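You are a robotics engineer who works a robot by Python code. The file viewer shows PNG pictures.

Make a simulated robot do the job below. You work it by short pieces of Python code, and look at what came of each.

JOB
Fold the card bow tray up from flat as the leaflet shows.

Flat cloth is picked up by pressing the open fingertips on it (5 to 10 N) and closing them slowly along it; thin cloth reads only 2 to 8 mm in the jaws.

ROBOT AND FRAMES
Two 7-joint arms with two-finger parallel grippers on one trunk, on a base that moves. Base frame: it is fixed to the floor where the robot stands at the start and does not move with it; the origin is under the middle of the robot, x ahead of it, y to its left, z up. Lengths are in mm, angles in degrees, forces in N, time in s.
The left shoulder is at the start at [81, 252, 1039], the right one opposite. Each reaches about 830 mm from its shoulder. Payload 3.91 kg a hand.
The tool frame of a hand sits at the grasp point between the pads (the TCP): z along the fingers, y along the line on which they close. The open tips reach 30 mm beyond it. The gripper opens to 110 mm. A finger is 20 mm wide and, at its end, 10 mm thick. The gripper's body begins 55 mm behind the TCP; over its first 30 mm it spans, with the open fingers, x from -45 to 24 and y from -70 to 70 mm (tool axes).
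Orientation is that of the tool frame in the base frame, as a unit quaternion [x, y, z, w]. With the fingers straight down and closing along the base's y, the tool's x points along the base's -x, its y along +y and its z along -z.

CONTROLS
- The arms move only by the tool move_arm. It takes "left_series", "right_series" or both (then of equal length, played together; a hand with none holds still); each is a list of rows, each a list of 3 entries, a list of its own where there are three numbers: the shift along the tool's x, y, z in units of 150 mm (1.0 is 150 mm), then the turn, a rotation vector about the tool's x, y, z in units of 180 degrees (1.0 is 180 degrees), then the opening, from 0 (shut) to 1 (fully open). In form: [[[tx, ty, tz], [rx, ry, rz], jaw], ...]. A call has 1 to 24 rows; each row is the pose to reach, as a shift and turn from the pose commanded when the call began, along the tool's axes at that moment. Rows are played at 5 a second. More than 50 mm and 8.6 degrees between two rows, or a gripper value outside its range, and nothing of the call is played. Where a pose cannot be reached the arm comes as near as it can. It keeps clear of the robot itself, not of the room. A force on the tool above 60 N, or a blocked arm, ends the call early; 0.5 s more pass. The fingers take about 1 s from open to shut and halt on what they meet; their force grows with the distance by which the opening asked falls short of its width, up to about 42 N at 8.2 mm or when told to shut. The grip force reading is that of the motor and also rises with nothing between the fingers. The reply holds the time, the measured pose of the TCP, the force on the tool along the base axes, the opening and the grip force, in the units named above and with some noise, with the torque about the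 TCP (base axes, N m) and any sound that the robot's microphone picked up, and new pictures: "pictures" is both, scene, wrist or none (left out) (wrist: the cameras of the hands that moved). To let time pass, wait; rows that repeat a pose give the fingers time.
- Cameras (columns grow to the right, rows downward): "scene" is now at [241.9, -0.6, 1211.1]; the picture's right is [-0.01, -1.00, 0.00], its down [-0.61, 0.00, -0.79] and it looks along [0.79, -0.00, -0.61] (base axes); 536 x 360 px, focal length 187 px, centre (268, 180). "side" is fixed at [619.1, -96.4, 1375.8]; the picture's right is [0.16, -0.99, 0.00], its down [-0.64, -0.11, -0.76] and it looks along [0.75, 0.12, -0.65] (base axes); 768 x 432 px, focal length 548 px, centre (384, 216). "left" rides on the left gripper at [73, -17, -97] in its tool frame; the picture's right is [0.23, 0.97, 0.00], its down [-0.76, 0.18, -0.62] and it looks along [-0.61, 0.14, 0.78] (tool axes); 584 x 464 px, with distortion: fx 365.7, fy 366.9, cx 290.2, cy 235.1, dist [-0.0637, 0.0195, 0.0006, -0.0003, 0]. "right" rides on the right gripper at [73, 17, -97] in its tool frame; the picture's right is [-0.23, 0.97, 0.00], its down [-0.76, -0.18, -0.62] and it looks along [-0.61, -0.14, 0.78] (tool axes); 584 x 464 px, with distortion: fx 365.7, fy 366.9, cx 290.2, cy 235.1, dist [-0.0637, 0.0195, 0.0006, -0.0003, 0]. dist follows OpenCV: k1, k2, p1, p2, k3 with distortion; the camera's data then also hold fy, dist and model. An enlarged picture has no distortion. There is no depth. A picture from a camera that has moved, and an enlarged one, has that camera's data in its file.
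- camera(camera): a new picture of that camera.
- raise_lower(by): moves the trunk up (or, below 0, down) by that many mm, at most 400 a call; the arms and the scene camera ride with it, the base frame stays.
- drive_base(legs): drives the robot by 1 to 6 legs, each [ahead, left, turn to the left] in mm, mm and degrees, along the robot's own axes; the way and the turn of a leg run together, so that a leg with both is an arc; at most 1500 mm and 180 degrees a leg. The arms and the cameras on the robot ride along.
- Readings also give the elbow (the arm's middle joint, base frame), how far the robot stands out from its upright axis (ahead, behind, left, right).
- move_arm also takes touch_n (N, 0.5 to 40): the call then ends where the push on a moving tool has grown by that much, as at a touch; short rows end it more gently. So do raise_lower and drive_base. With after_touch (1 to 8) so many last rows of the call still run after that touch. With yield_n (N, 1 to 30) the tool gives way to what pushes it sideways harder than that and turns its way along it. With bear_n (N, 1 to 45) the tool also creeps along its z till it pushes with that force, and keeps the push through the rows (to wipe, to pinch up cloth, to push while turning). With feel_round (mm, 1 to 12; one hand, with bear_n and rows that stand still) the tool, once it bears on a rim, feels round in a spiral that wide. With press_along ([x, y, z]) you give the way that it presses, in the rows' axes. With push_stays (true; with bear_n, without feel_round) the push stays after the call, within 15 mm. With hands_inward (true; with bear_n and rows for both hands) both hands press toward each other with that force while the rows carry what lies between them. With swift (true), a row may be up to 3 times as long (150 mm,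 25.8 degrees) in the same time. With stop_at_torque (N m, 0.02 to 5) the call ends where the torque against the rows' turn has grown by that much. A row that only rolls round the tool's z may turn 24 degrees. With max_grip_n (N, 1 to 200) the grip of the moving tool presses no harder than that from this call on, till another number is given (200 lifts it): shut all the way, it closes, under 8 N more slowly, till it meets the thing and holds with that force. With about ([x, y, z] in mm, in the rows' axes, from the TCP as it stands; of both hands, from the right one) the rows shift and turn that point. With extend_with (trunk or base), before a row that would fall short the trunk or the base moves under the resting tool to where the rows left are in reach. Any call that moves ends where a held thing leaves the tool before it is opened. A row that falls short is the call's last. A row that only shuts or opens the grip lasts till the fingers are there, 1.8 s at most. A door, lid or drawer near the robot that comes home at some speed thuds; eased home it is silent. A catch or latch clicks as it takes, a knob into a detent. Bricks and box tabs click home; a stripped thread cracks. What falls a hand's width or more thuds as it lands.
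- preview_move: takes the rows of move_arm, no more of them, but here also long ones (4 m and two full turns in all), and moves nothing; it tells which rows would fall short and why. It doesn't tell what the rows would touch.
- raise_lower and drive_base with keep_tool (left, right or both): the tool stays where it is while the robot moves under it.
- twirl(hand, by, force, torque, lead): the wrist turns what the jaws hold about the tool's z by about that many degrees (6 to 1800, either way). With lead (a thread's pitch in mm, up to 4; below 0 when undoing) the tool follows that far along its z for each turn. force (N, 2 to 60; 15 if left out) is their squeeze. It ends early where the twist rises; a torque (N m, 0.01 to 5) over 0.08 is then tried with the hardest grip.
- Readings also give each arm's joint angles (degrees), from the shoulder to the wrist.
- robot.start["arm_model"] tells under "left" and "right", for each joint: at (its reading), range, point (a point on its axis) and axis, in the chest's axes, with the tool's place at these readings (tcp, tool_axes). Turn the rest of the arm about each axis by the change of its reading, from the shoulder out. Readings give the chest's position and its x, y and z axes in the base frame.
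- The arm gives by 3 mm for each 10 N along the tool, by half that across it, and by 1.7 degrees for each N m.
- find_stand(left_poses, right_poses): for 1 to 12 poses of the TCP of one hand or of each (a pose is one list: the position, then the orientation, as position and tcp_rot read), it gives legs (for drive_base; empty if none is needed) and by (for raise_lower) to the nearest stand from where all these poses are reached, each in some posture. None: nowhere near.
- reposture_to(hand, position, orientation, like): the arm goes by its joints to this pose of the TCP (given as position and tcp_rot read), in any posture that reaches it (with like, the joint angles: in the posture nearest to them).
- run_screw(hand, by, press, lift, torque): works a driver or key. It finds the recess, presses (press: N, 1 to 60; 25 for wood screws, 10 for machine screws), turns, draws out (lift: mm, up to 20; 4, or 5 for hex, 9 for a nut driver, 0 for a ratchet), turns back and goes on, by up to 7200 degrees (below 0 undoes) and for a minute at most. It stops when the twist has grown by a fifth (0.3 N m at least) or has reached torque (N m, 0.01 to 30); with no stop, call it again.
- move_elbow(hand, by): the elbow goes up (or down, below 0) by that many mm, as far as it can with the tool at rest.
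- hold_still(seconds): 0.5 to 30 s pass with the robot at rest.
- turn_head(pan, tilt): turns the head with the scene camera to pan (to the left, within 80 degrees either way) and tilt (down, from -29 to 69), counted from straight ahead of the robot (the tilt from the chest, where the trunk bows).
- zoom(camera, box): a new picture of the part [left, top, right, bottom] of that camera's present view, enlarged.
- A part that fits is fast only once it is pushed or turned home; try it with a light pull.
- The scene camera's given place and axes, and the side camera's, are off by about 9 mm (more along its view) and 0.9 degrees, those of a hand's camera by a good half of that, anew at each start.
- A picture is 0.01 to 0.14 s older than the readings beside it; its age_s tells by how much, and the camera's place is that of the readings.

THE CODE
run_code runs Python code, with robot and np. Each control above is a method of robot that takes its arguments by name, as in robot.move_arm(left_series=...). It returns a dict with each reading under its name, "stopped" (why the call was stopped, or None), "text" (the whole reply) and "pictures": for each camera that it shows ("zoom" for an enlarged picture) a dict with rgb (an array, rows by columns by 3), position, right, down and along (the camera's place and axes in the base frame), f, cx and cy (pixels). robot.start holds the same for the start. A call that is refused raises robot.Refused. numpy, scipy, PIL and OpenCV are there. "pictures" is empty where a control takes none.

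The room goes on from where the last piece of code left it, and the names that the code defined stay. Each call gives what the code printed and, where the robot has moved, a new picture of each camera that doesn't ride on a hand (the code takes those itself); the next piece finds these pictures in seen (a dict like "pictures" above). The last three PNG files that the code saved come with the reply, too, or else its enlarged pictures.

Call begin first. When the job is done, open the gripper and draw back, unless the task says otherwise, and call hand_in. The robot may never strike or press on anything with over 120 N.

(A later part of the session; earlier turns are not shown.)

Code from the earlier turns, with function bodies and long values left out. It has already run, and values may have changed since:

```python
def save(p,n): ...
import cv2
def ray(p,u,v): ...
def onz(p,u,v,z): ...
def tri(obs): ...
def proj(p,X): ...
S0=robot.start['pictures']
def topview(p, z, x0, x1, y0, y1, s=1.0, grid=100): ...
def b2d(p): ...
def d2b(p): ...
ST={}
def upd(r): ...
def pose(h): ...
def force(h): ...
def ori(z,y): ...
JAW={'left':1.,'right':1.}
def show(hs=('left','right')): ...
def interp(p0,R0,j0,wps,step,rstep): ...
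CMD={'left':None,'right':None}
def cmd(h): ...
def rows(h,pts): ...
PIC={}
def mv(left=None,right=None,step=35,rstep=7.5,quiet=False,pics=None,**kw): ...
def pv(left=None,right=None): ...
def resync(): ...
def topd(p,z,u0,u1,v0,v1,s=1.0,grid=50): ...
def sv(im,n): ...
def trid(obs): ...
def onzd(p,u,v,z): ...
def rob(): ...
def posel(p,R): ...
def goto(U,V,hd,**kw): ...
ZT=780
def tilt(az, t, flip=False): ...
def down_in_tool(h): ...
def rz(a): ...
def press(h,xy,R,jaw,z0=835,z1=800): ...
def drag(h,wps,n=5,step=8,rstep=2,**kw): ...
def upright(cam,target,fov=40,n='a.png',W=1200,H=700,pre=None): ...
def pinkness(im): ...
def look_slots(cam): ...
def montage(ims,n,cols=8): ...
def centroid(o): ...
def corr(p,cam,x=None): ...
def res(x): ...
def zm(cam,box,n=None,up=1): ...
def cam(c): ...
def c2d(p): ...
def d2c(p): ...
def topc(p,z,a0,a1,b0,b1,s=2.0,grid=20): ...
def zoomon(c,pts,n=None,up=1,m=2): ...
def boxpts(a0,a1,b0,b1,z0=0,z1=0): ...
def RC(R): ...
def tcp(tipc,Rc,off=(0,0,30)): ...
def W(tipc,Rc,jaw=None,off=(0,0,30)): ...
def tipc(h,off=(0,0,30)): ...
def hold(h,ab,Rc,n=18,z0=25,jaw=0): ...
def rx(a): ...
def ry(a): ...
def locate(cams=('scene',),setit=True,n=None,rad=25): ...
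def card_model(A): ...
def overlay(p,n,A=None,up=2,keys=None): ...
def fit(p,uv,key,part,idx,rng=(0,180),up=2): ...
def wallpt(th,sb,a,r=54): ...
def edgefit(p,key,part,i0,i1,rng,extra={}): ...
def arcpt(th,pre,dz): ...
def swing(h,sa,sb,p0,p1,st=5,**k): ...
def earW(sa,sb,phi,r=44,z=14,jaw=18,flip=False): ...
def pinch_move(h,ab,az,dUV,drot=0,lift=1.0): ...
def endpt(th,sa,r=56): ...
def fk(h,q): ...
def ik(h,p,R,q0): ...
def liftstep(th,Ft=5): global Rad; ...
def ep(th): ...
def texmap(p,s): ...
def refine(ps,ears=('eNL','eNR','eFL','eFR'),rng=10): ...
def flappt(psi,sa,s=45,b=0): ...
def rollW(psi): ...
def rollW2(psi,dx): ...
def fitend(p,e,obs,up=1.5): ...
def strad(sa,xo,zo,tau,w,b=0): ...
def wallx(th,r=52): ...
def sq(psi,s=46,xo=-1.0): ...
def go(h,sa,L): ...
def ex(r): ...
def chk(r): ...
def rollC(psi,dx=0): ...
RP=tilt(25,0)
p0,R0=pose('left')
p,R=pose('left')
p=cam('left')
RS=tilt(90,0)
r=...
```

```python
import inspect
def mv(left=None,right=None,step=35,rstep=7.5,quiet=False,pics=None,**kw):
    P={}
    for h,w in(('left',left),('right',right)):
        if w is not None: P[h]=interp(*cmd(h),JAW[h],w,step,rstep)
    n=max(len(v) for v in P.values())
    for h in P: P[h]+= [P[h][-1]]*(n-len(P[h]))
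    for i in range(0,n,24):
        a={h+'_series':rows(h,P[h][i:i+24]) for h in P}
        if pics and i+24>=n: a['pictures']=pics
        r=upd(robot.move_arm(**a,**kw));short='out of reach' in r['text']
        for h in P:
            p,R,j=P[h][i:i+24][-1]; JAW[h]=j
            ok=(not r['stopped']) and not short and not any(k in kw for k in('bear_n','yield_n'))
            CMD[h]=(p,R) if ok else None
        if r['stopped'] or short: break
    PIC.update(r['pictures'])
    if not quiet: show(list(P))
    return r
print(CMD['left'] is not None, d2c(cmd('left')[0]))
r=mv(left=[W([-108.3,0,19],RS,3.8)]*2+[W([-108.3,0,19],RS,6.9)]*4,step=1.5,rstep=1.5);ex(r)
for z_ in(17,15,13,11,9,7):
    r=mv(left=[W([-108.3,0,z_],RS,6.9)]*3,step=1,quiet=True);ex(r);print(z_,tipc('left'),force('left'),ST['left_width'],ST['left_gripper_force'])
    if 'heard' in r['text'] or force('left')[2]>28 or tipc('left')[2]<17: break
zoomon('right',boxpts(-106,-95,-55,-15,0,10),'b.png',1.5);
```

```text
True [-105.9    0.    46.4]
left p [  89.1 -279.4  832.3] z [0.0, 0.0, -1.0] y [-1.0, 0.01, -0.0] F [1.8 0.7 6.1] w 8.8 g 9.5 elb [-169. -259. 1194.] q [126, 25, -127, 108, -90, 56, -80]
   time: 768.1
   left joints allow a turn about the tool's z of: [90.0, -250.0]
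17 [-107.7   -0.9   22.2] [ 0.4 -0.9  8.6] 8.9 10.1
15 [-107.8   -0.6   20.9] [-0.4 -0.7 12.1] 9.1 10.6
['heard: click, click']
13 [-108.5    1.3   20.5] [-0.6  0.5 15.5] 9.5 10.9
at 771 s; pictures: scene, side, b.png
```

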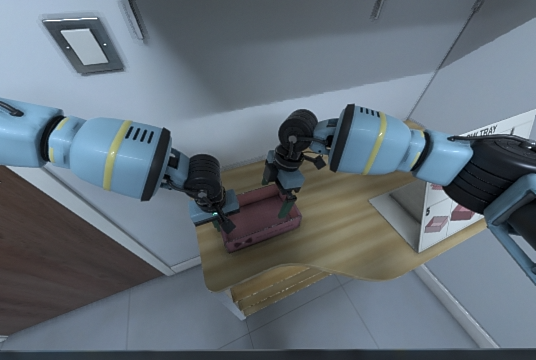

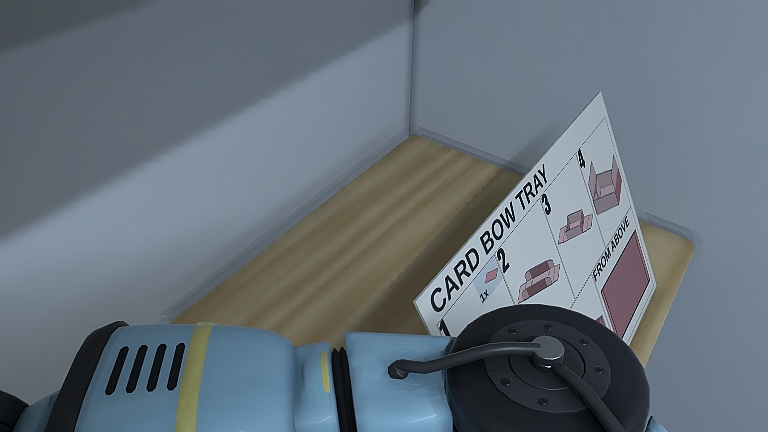

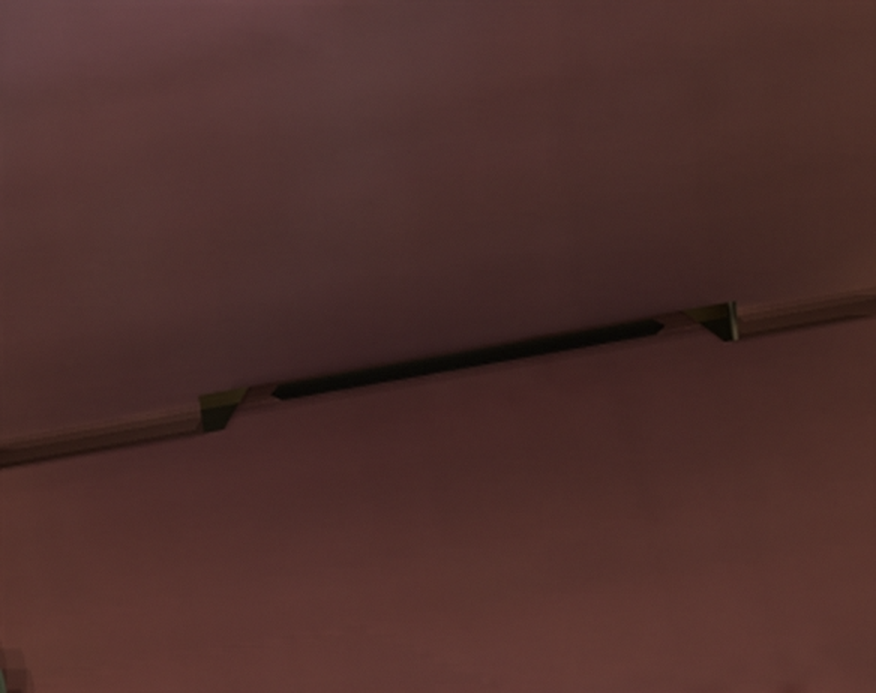

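```python
for z_ in(11,9.5):
    r=mv(left=[W([-108.3,0,z_],RS,6.9)]*4,step=1,quiet=True);ex(r);print(z_,tipc('left'),force('left'),ST['left_width'],ST['left_gripper_force'])
r=mv(left=[W([-108.3,0,15],RS,6.9)]+[W([-108.3,0,15],RS,j) for j in(10.5,10.5,14,14,20,20,30,30)],step=3);ex(r)
r=mv(left=[W([-108.3,0,85],RS,30),W([-190,0,110],tilt(70,0),60)],step=12,quiet=True);ex(r)
mv(right=[W([-30,0,85],tilt(-179,10),110)],quiet=True)
zoomon('right',boxpts(-110,-95,-68,68,0,68),'a.png',2)
zoomon('right',boxpts(-106,-95,-55,-15,0,10),'b.png',1.5)
zoomon('right',boxpts(-106,-95,15,55,0,10),'c.png',1.5);
```

```text
11 [-107.4   -0.7   18.5] [-0.3  0.3 15.9] 9.4 11.1
9.5 [-107.4    0.2   16.5] [-1.1 -1.  14.9] 9.4 10.8
left p [  88.8 -278.3  825. ] z [-0.0, -0.0, -1.0] y [-1.0, 0.02, 0.0] F [ 0.4 -0.4  0.5] w 29.9 g 0.1 elb [-171. -259. 1183.] q [124, 26, -126, 107, -92, 57, -80]
   time: 775.1
   left joints allow a turn about the tool's z of: [90.0, -250.0]
at 779 s; pictures: scene, side, a.png, b.png, c.png
```

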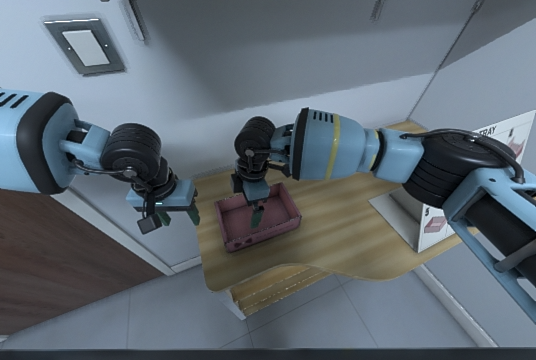

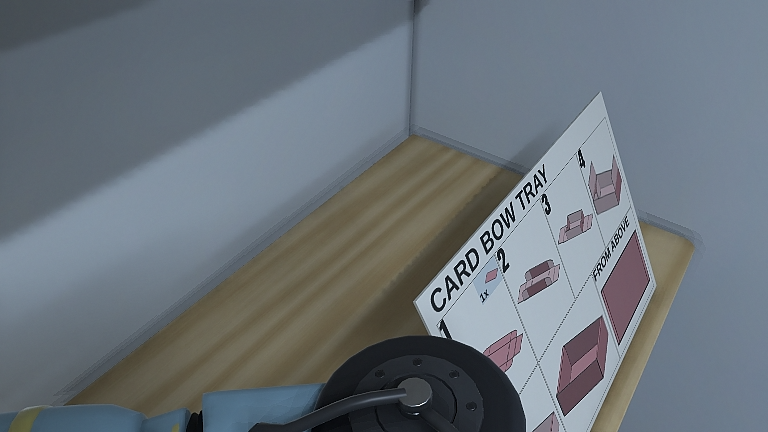

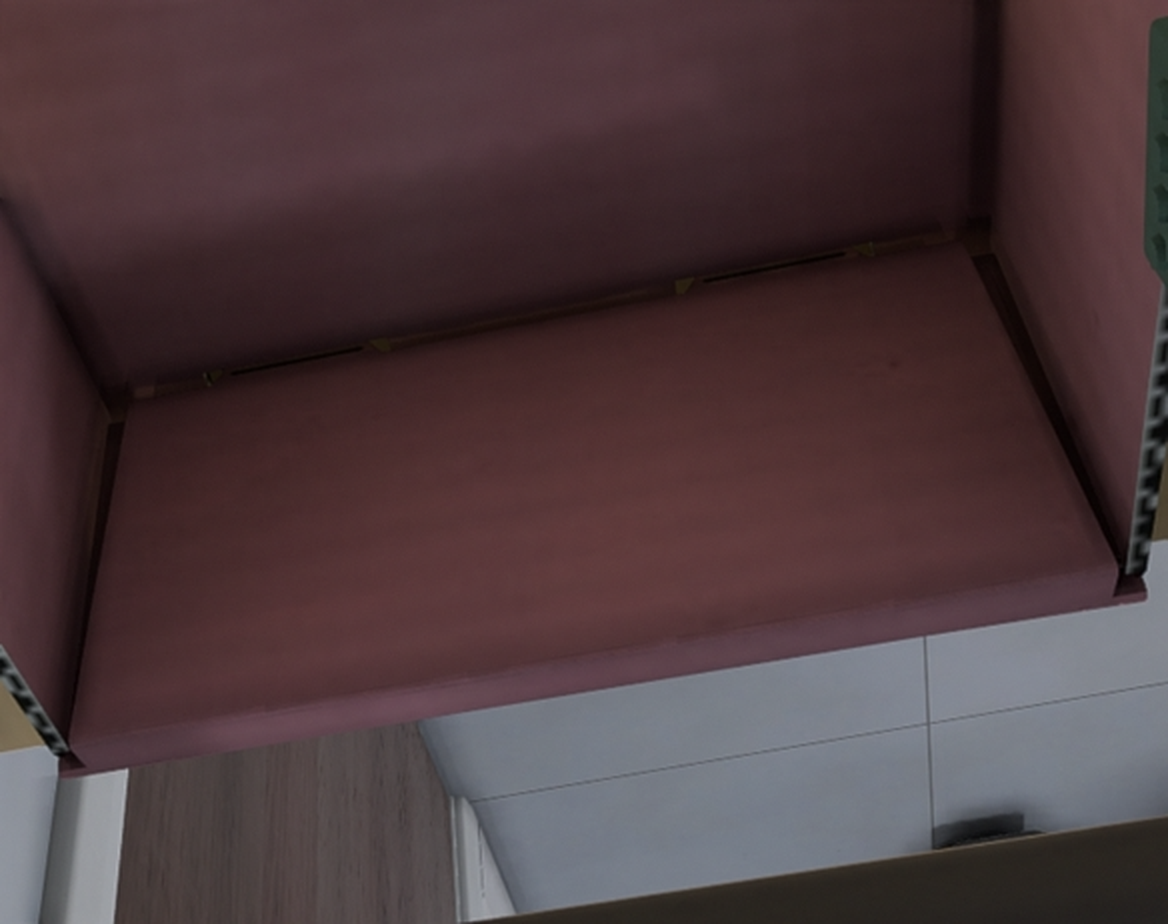

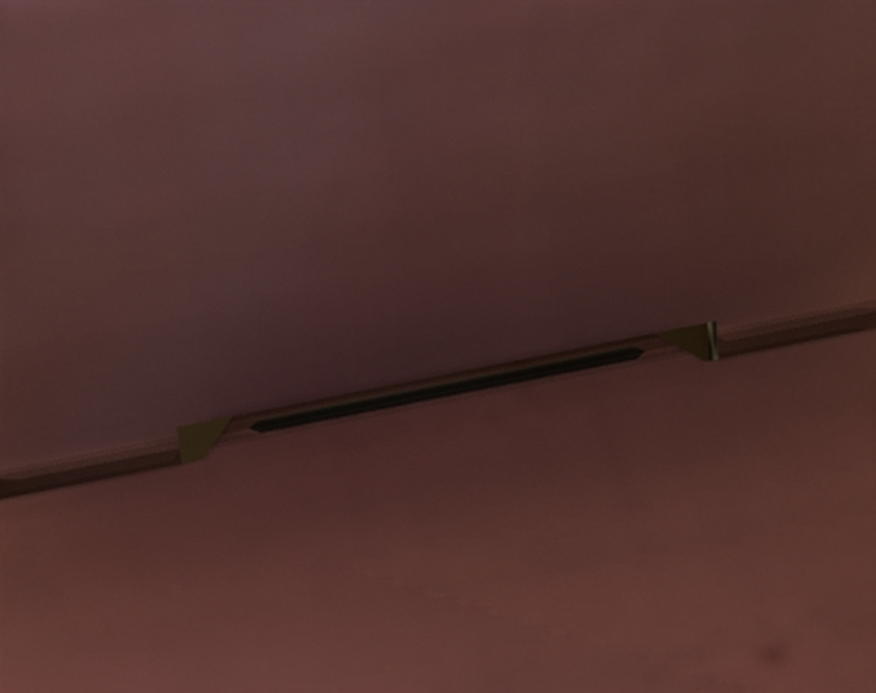

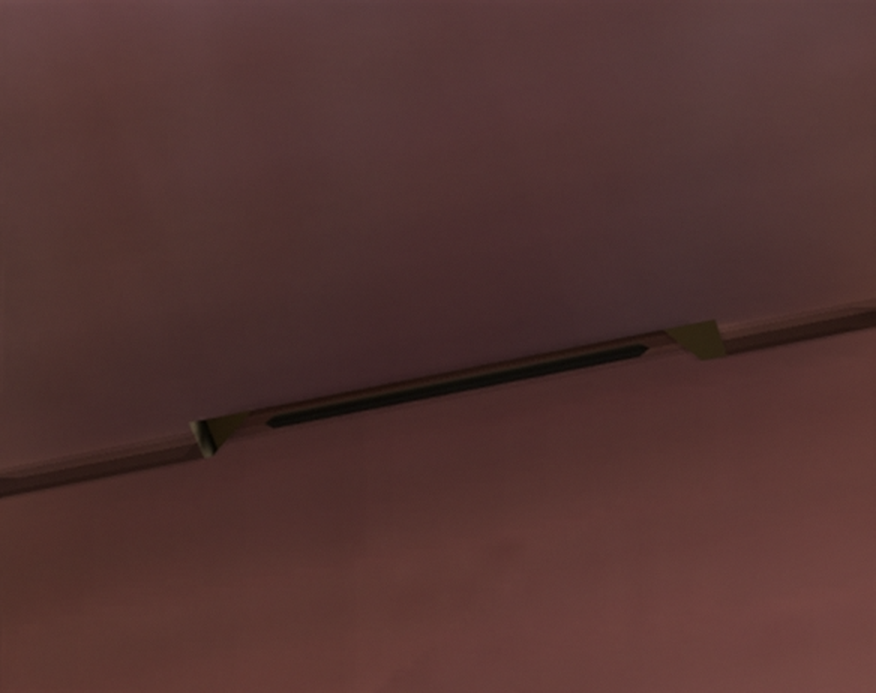

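```python
chk(mv(left=[([-40,-240,930],tilt(65,3))],quiet=True))
chk(mv(right=[W([10,0,90],tilt(-90,0),110),W([26,0,85],tilt(1,10),110)]))
zoomon('right',boxpts(92,108,-68,68,0,68),'a.png',2)
zoomon('right',boxpts(92,103,-55,-15,0,10),'b.png',1.5)
zoomon('right',boxpts(92,103,15,55,0,10),'c.png',1.5);
```

```text
right p [ 217.1 -280.9  895.3] z [0.18, 0.0, -0.98] y [-0.0, 1.0, 0.0] F [-0.6 -0.4 -0.1] w 109.8 g 0.0 elb [ 422. -468. 1141.] q [114, 5, -101, 84, -96, 87, -32]
   time: 787.0
   right joints allow a turn about the tool's z of: [210.0, -140.0]
at 787 s; pictures: scene, side, a.png, b.png, c.png
```

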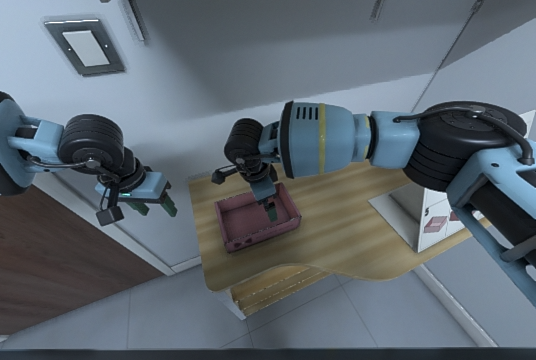

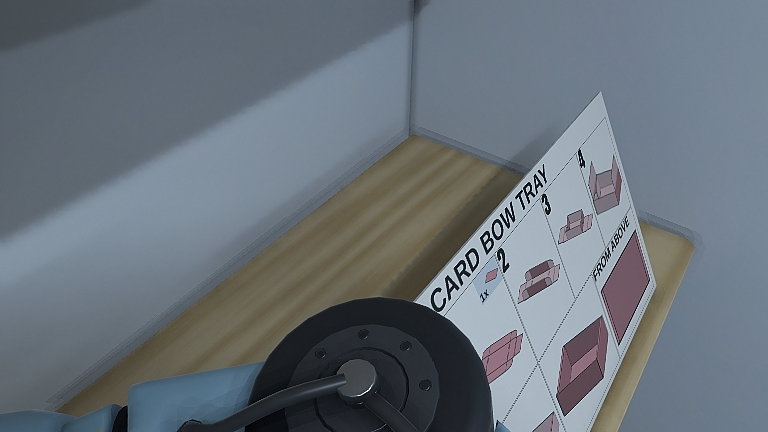

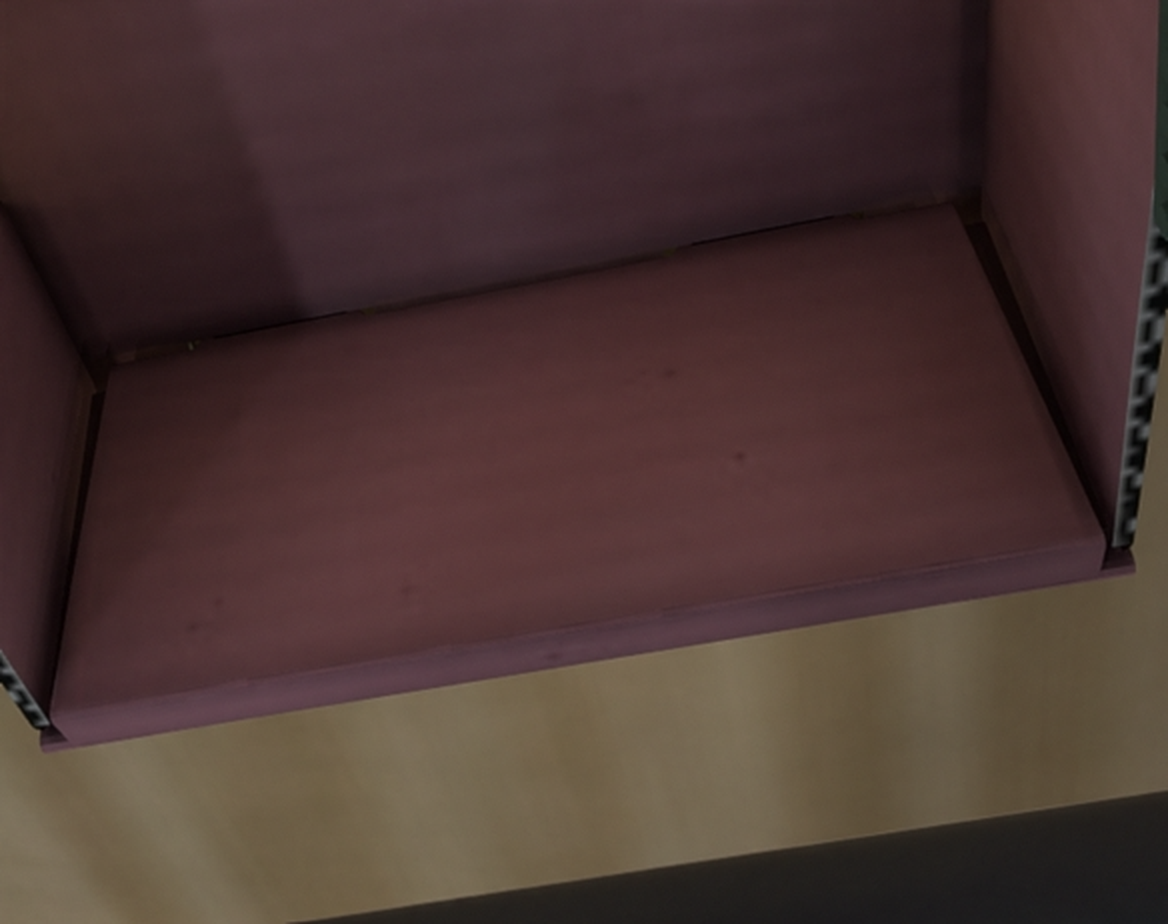

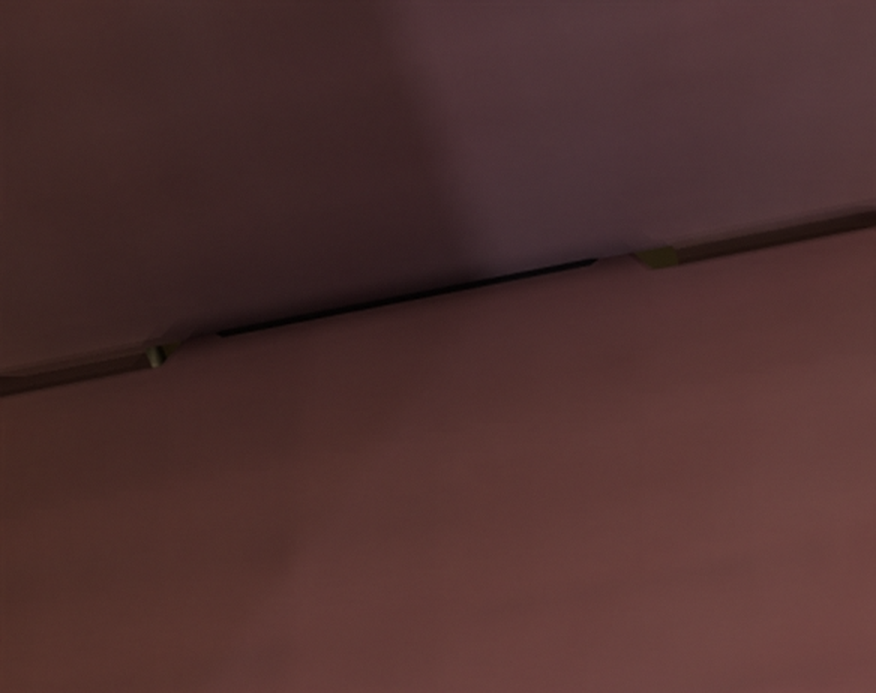

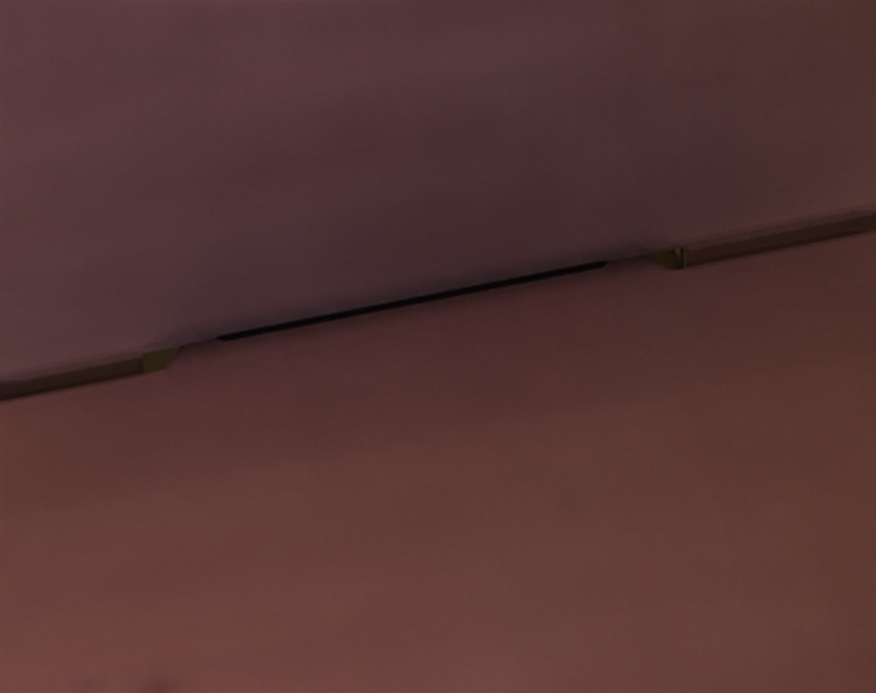

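```python
chk(mv(right=[W([0,-60,150],tilt(90,0),110)],left=[([-80,-300,930],tilt(65,3),110)]))
p=cam('right');refine([p],ears=(),rng=4);edgefit(p,'N','N',1,2,(80,100));edgefit(p,'F','F',1,2,(80,100))
chk(mv(right=[([340,-520,960],tilt(90,0),110)]))
r=upd(robot.hold_still(seconds=25));ex(r)
zoomon('scene',boxpts(-125,125,-80,80,0,70),'a.png',2)
s=cam('scene');sv(np.hstack([topd(s,ZT+2,450,750,-600,-250,2)]),'b.png')
print('leaflet TL now',onzd(robot.camera(camera='side')['pictures']['side'],412,299,1045))
save(robot.camera(camera='side')['pictures']['side'],'c.png')
```

```text
left p [ -78.4 -300.3  929.2] z [0.02, 0.05, -1.0] y [-0.91, 0.42, -0.0] F [ 0.  -0.2  0.6] w 110.0 g 0.1 elb [-378. -333. 1209.] q [136, 64, -124, 136, -96, 72, -113]
right p [ 194.2 -340.5  958.9] z [-0.0, -0.0, -1.0] y [-1.0, 0.02, 0.0] F [-0.3 -0.6 -0.1] w 109.8 g 0.1 elb [ 461. -491. 1168.] q [117, 13, -94, 102, -88, 86, -113]
   time: 789.9
   left joints allow a turn about the tool's z of: [60.0, -280.0]
   right joints allow a turn about the tool's z of: [280.0, -60.0]
shift [-3.6 -1.7] turn -0.27 score -0.177
N 90.0 score 6.9
F 90.5 score 8.6
right p [ 338.3 -520.5  960.4] z [-0.0, 0.01, -1.0] y [-1.0, 0.0, 0.0] F [ 0.7 -1.3  0. ] w 109.8 g 0.1 elb [ 612. -665. 1170.] q [118, 54, -96, 143, -92, 86, -112]
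   time: 791.8
   right joints allow a turn about the tool's z of: [280.0, -60.0]
leaflet TL now [ 565.2 -383.8 1045. ]
at 817 s; pictures: scene, side, a.png, b.png, c.png
```

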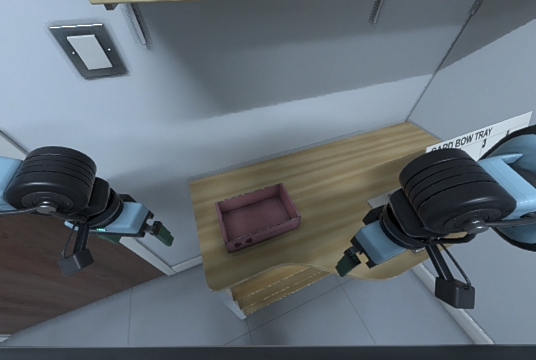

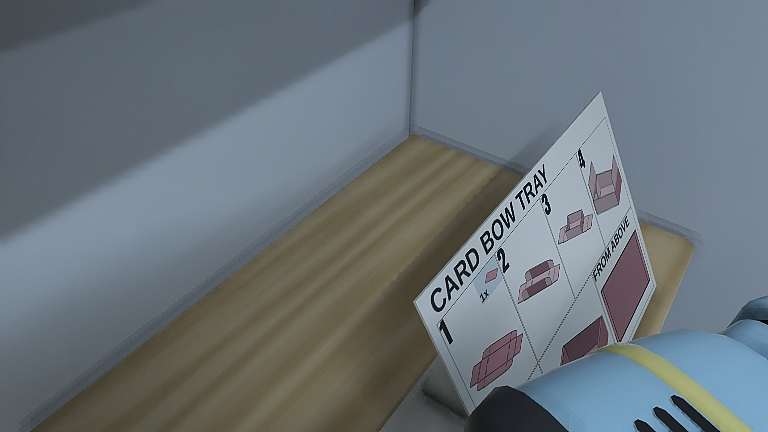

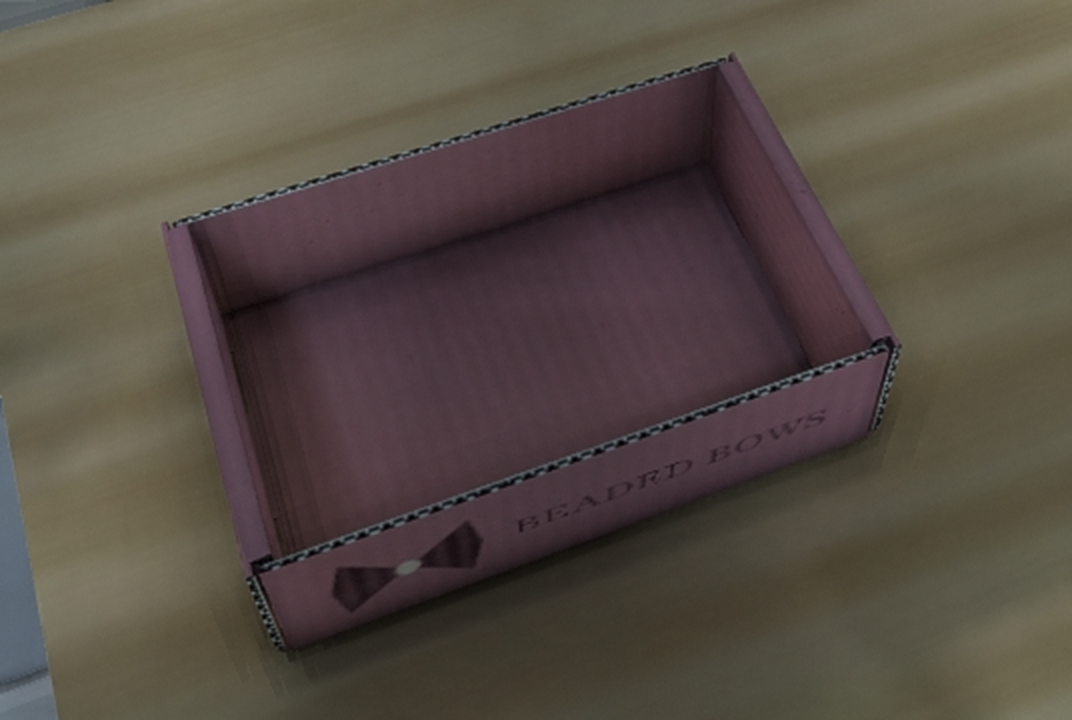

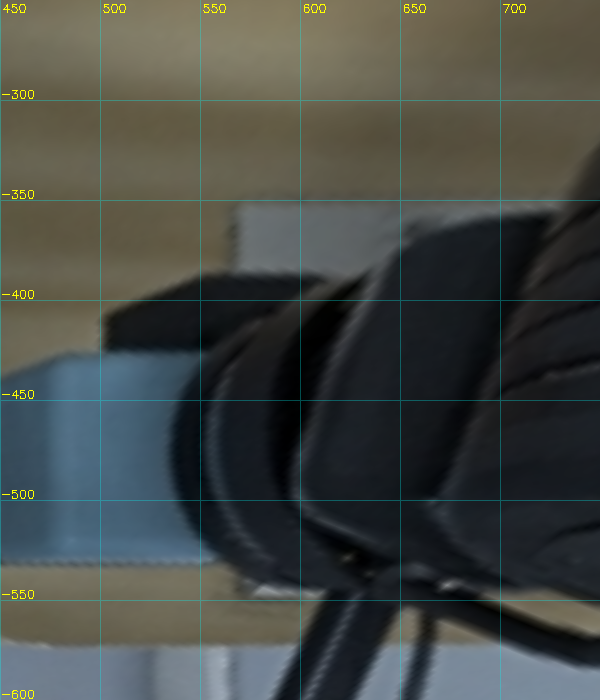

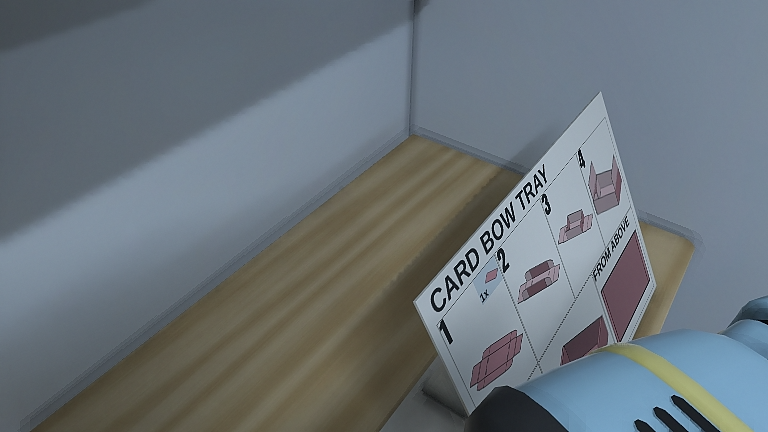

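```python
now=robot.camera(camera='side')['pictures']['side'];g0=cv2.cvtColor(S0['side']['rgb'],cv2.COLOR_RGB2GRAY);g1=cv2.cvtColor(now['rgb'],cv2.COLOR_RGB2GRAY)
P=np.array([[[435,298]],[[500,240]],[[581,160]],[[604,190]]],'f4')
Q,st,_=cv2.calcOpticalFlowPyrLK(g0,g1,P,None,winSize=(31,31))
for a_,b_ in zip(P[:,0],Q[:,0]): print(a_,b_-a_,'mm',(onzd(now,*b_,1020)-onzd(now,*a_,1020))[:2])
show()
```

```text
[435. 298.] [1.9 1.4] mm [-0.3 -2.2]
[500. 240.] [1.4 0.8] mm [-0.3 -1.6]
[581. 160.] [0.4 0.1] mm [-0.  -0.5]
[604. 190.] [0.4 0. ] mm [ 0.2 -0.3]
left p [ -78.3 -300.4  929.3] z [0.02, 0.05, -1.0] y [-0.91, 0.42, -0.0] F [-0.   0.1 -1. ] w 110.0 g 0.0 elb [-376. -335. 1207.] q [136, 64, -124, 136, -96, 72, -113]
right p [ 337.9 -520.2  960.3] z [-0.0, 0.01, -1.0] y [-1.0, 0.0, 0.0] F [-0.4  0.1 -0.5] w 109.8 g 0.0 elb [ 612. -666. 1170.] q [118, 53, -96, 143, -92, 86, -112]
   time: 816.8
at 817 s; pictures: none, as the robot has not moved
```

Request:
hand_in()

```text
Handed in.
```

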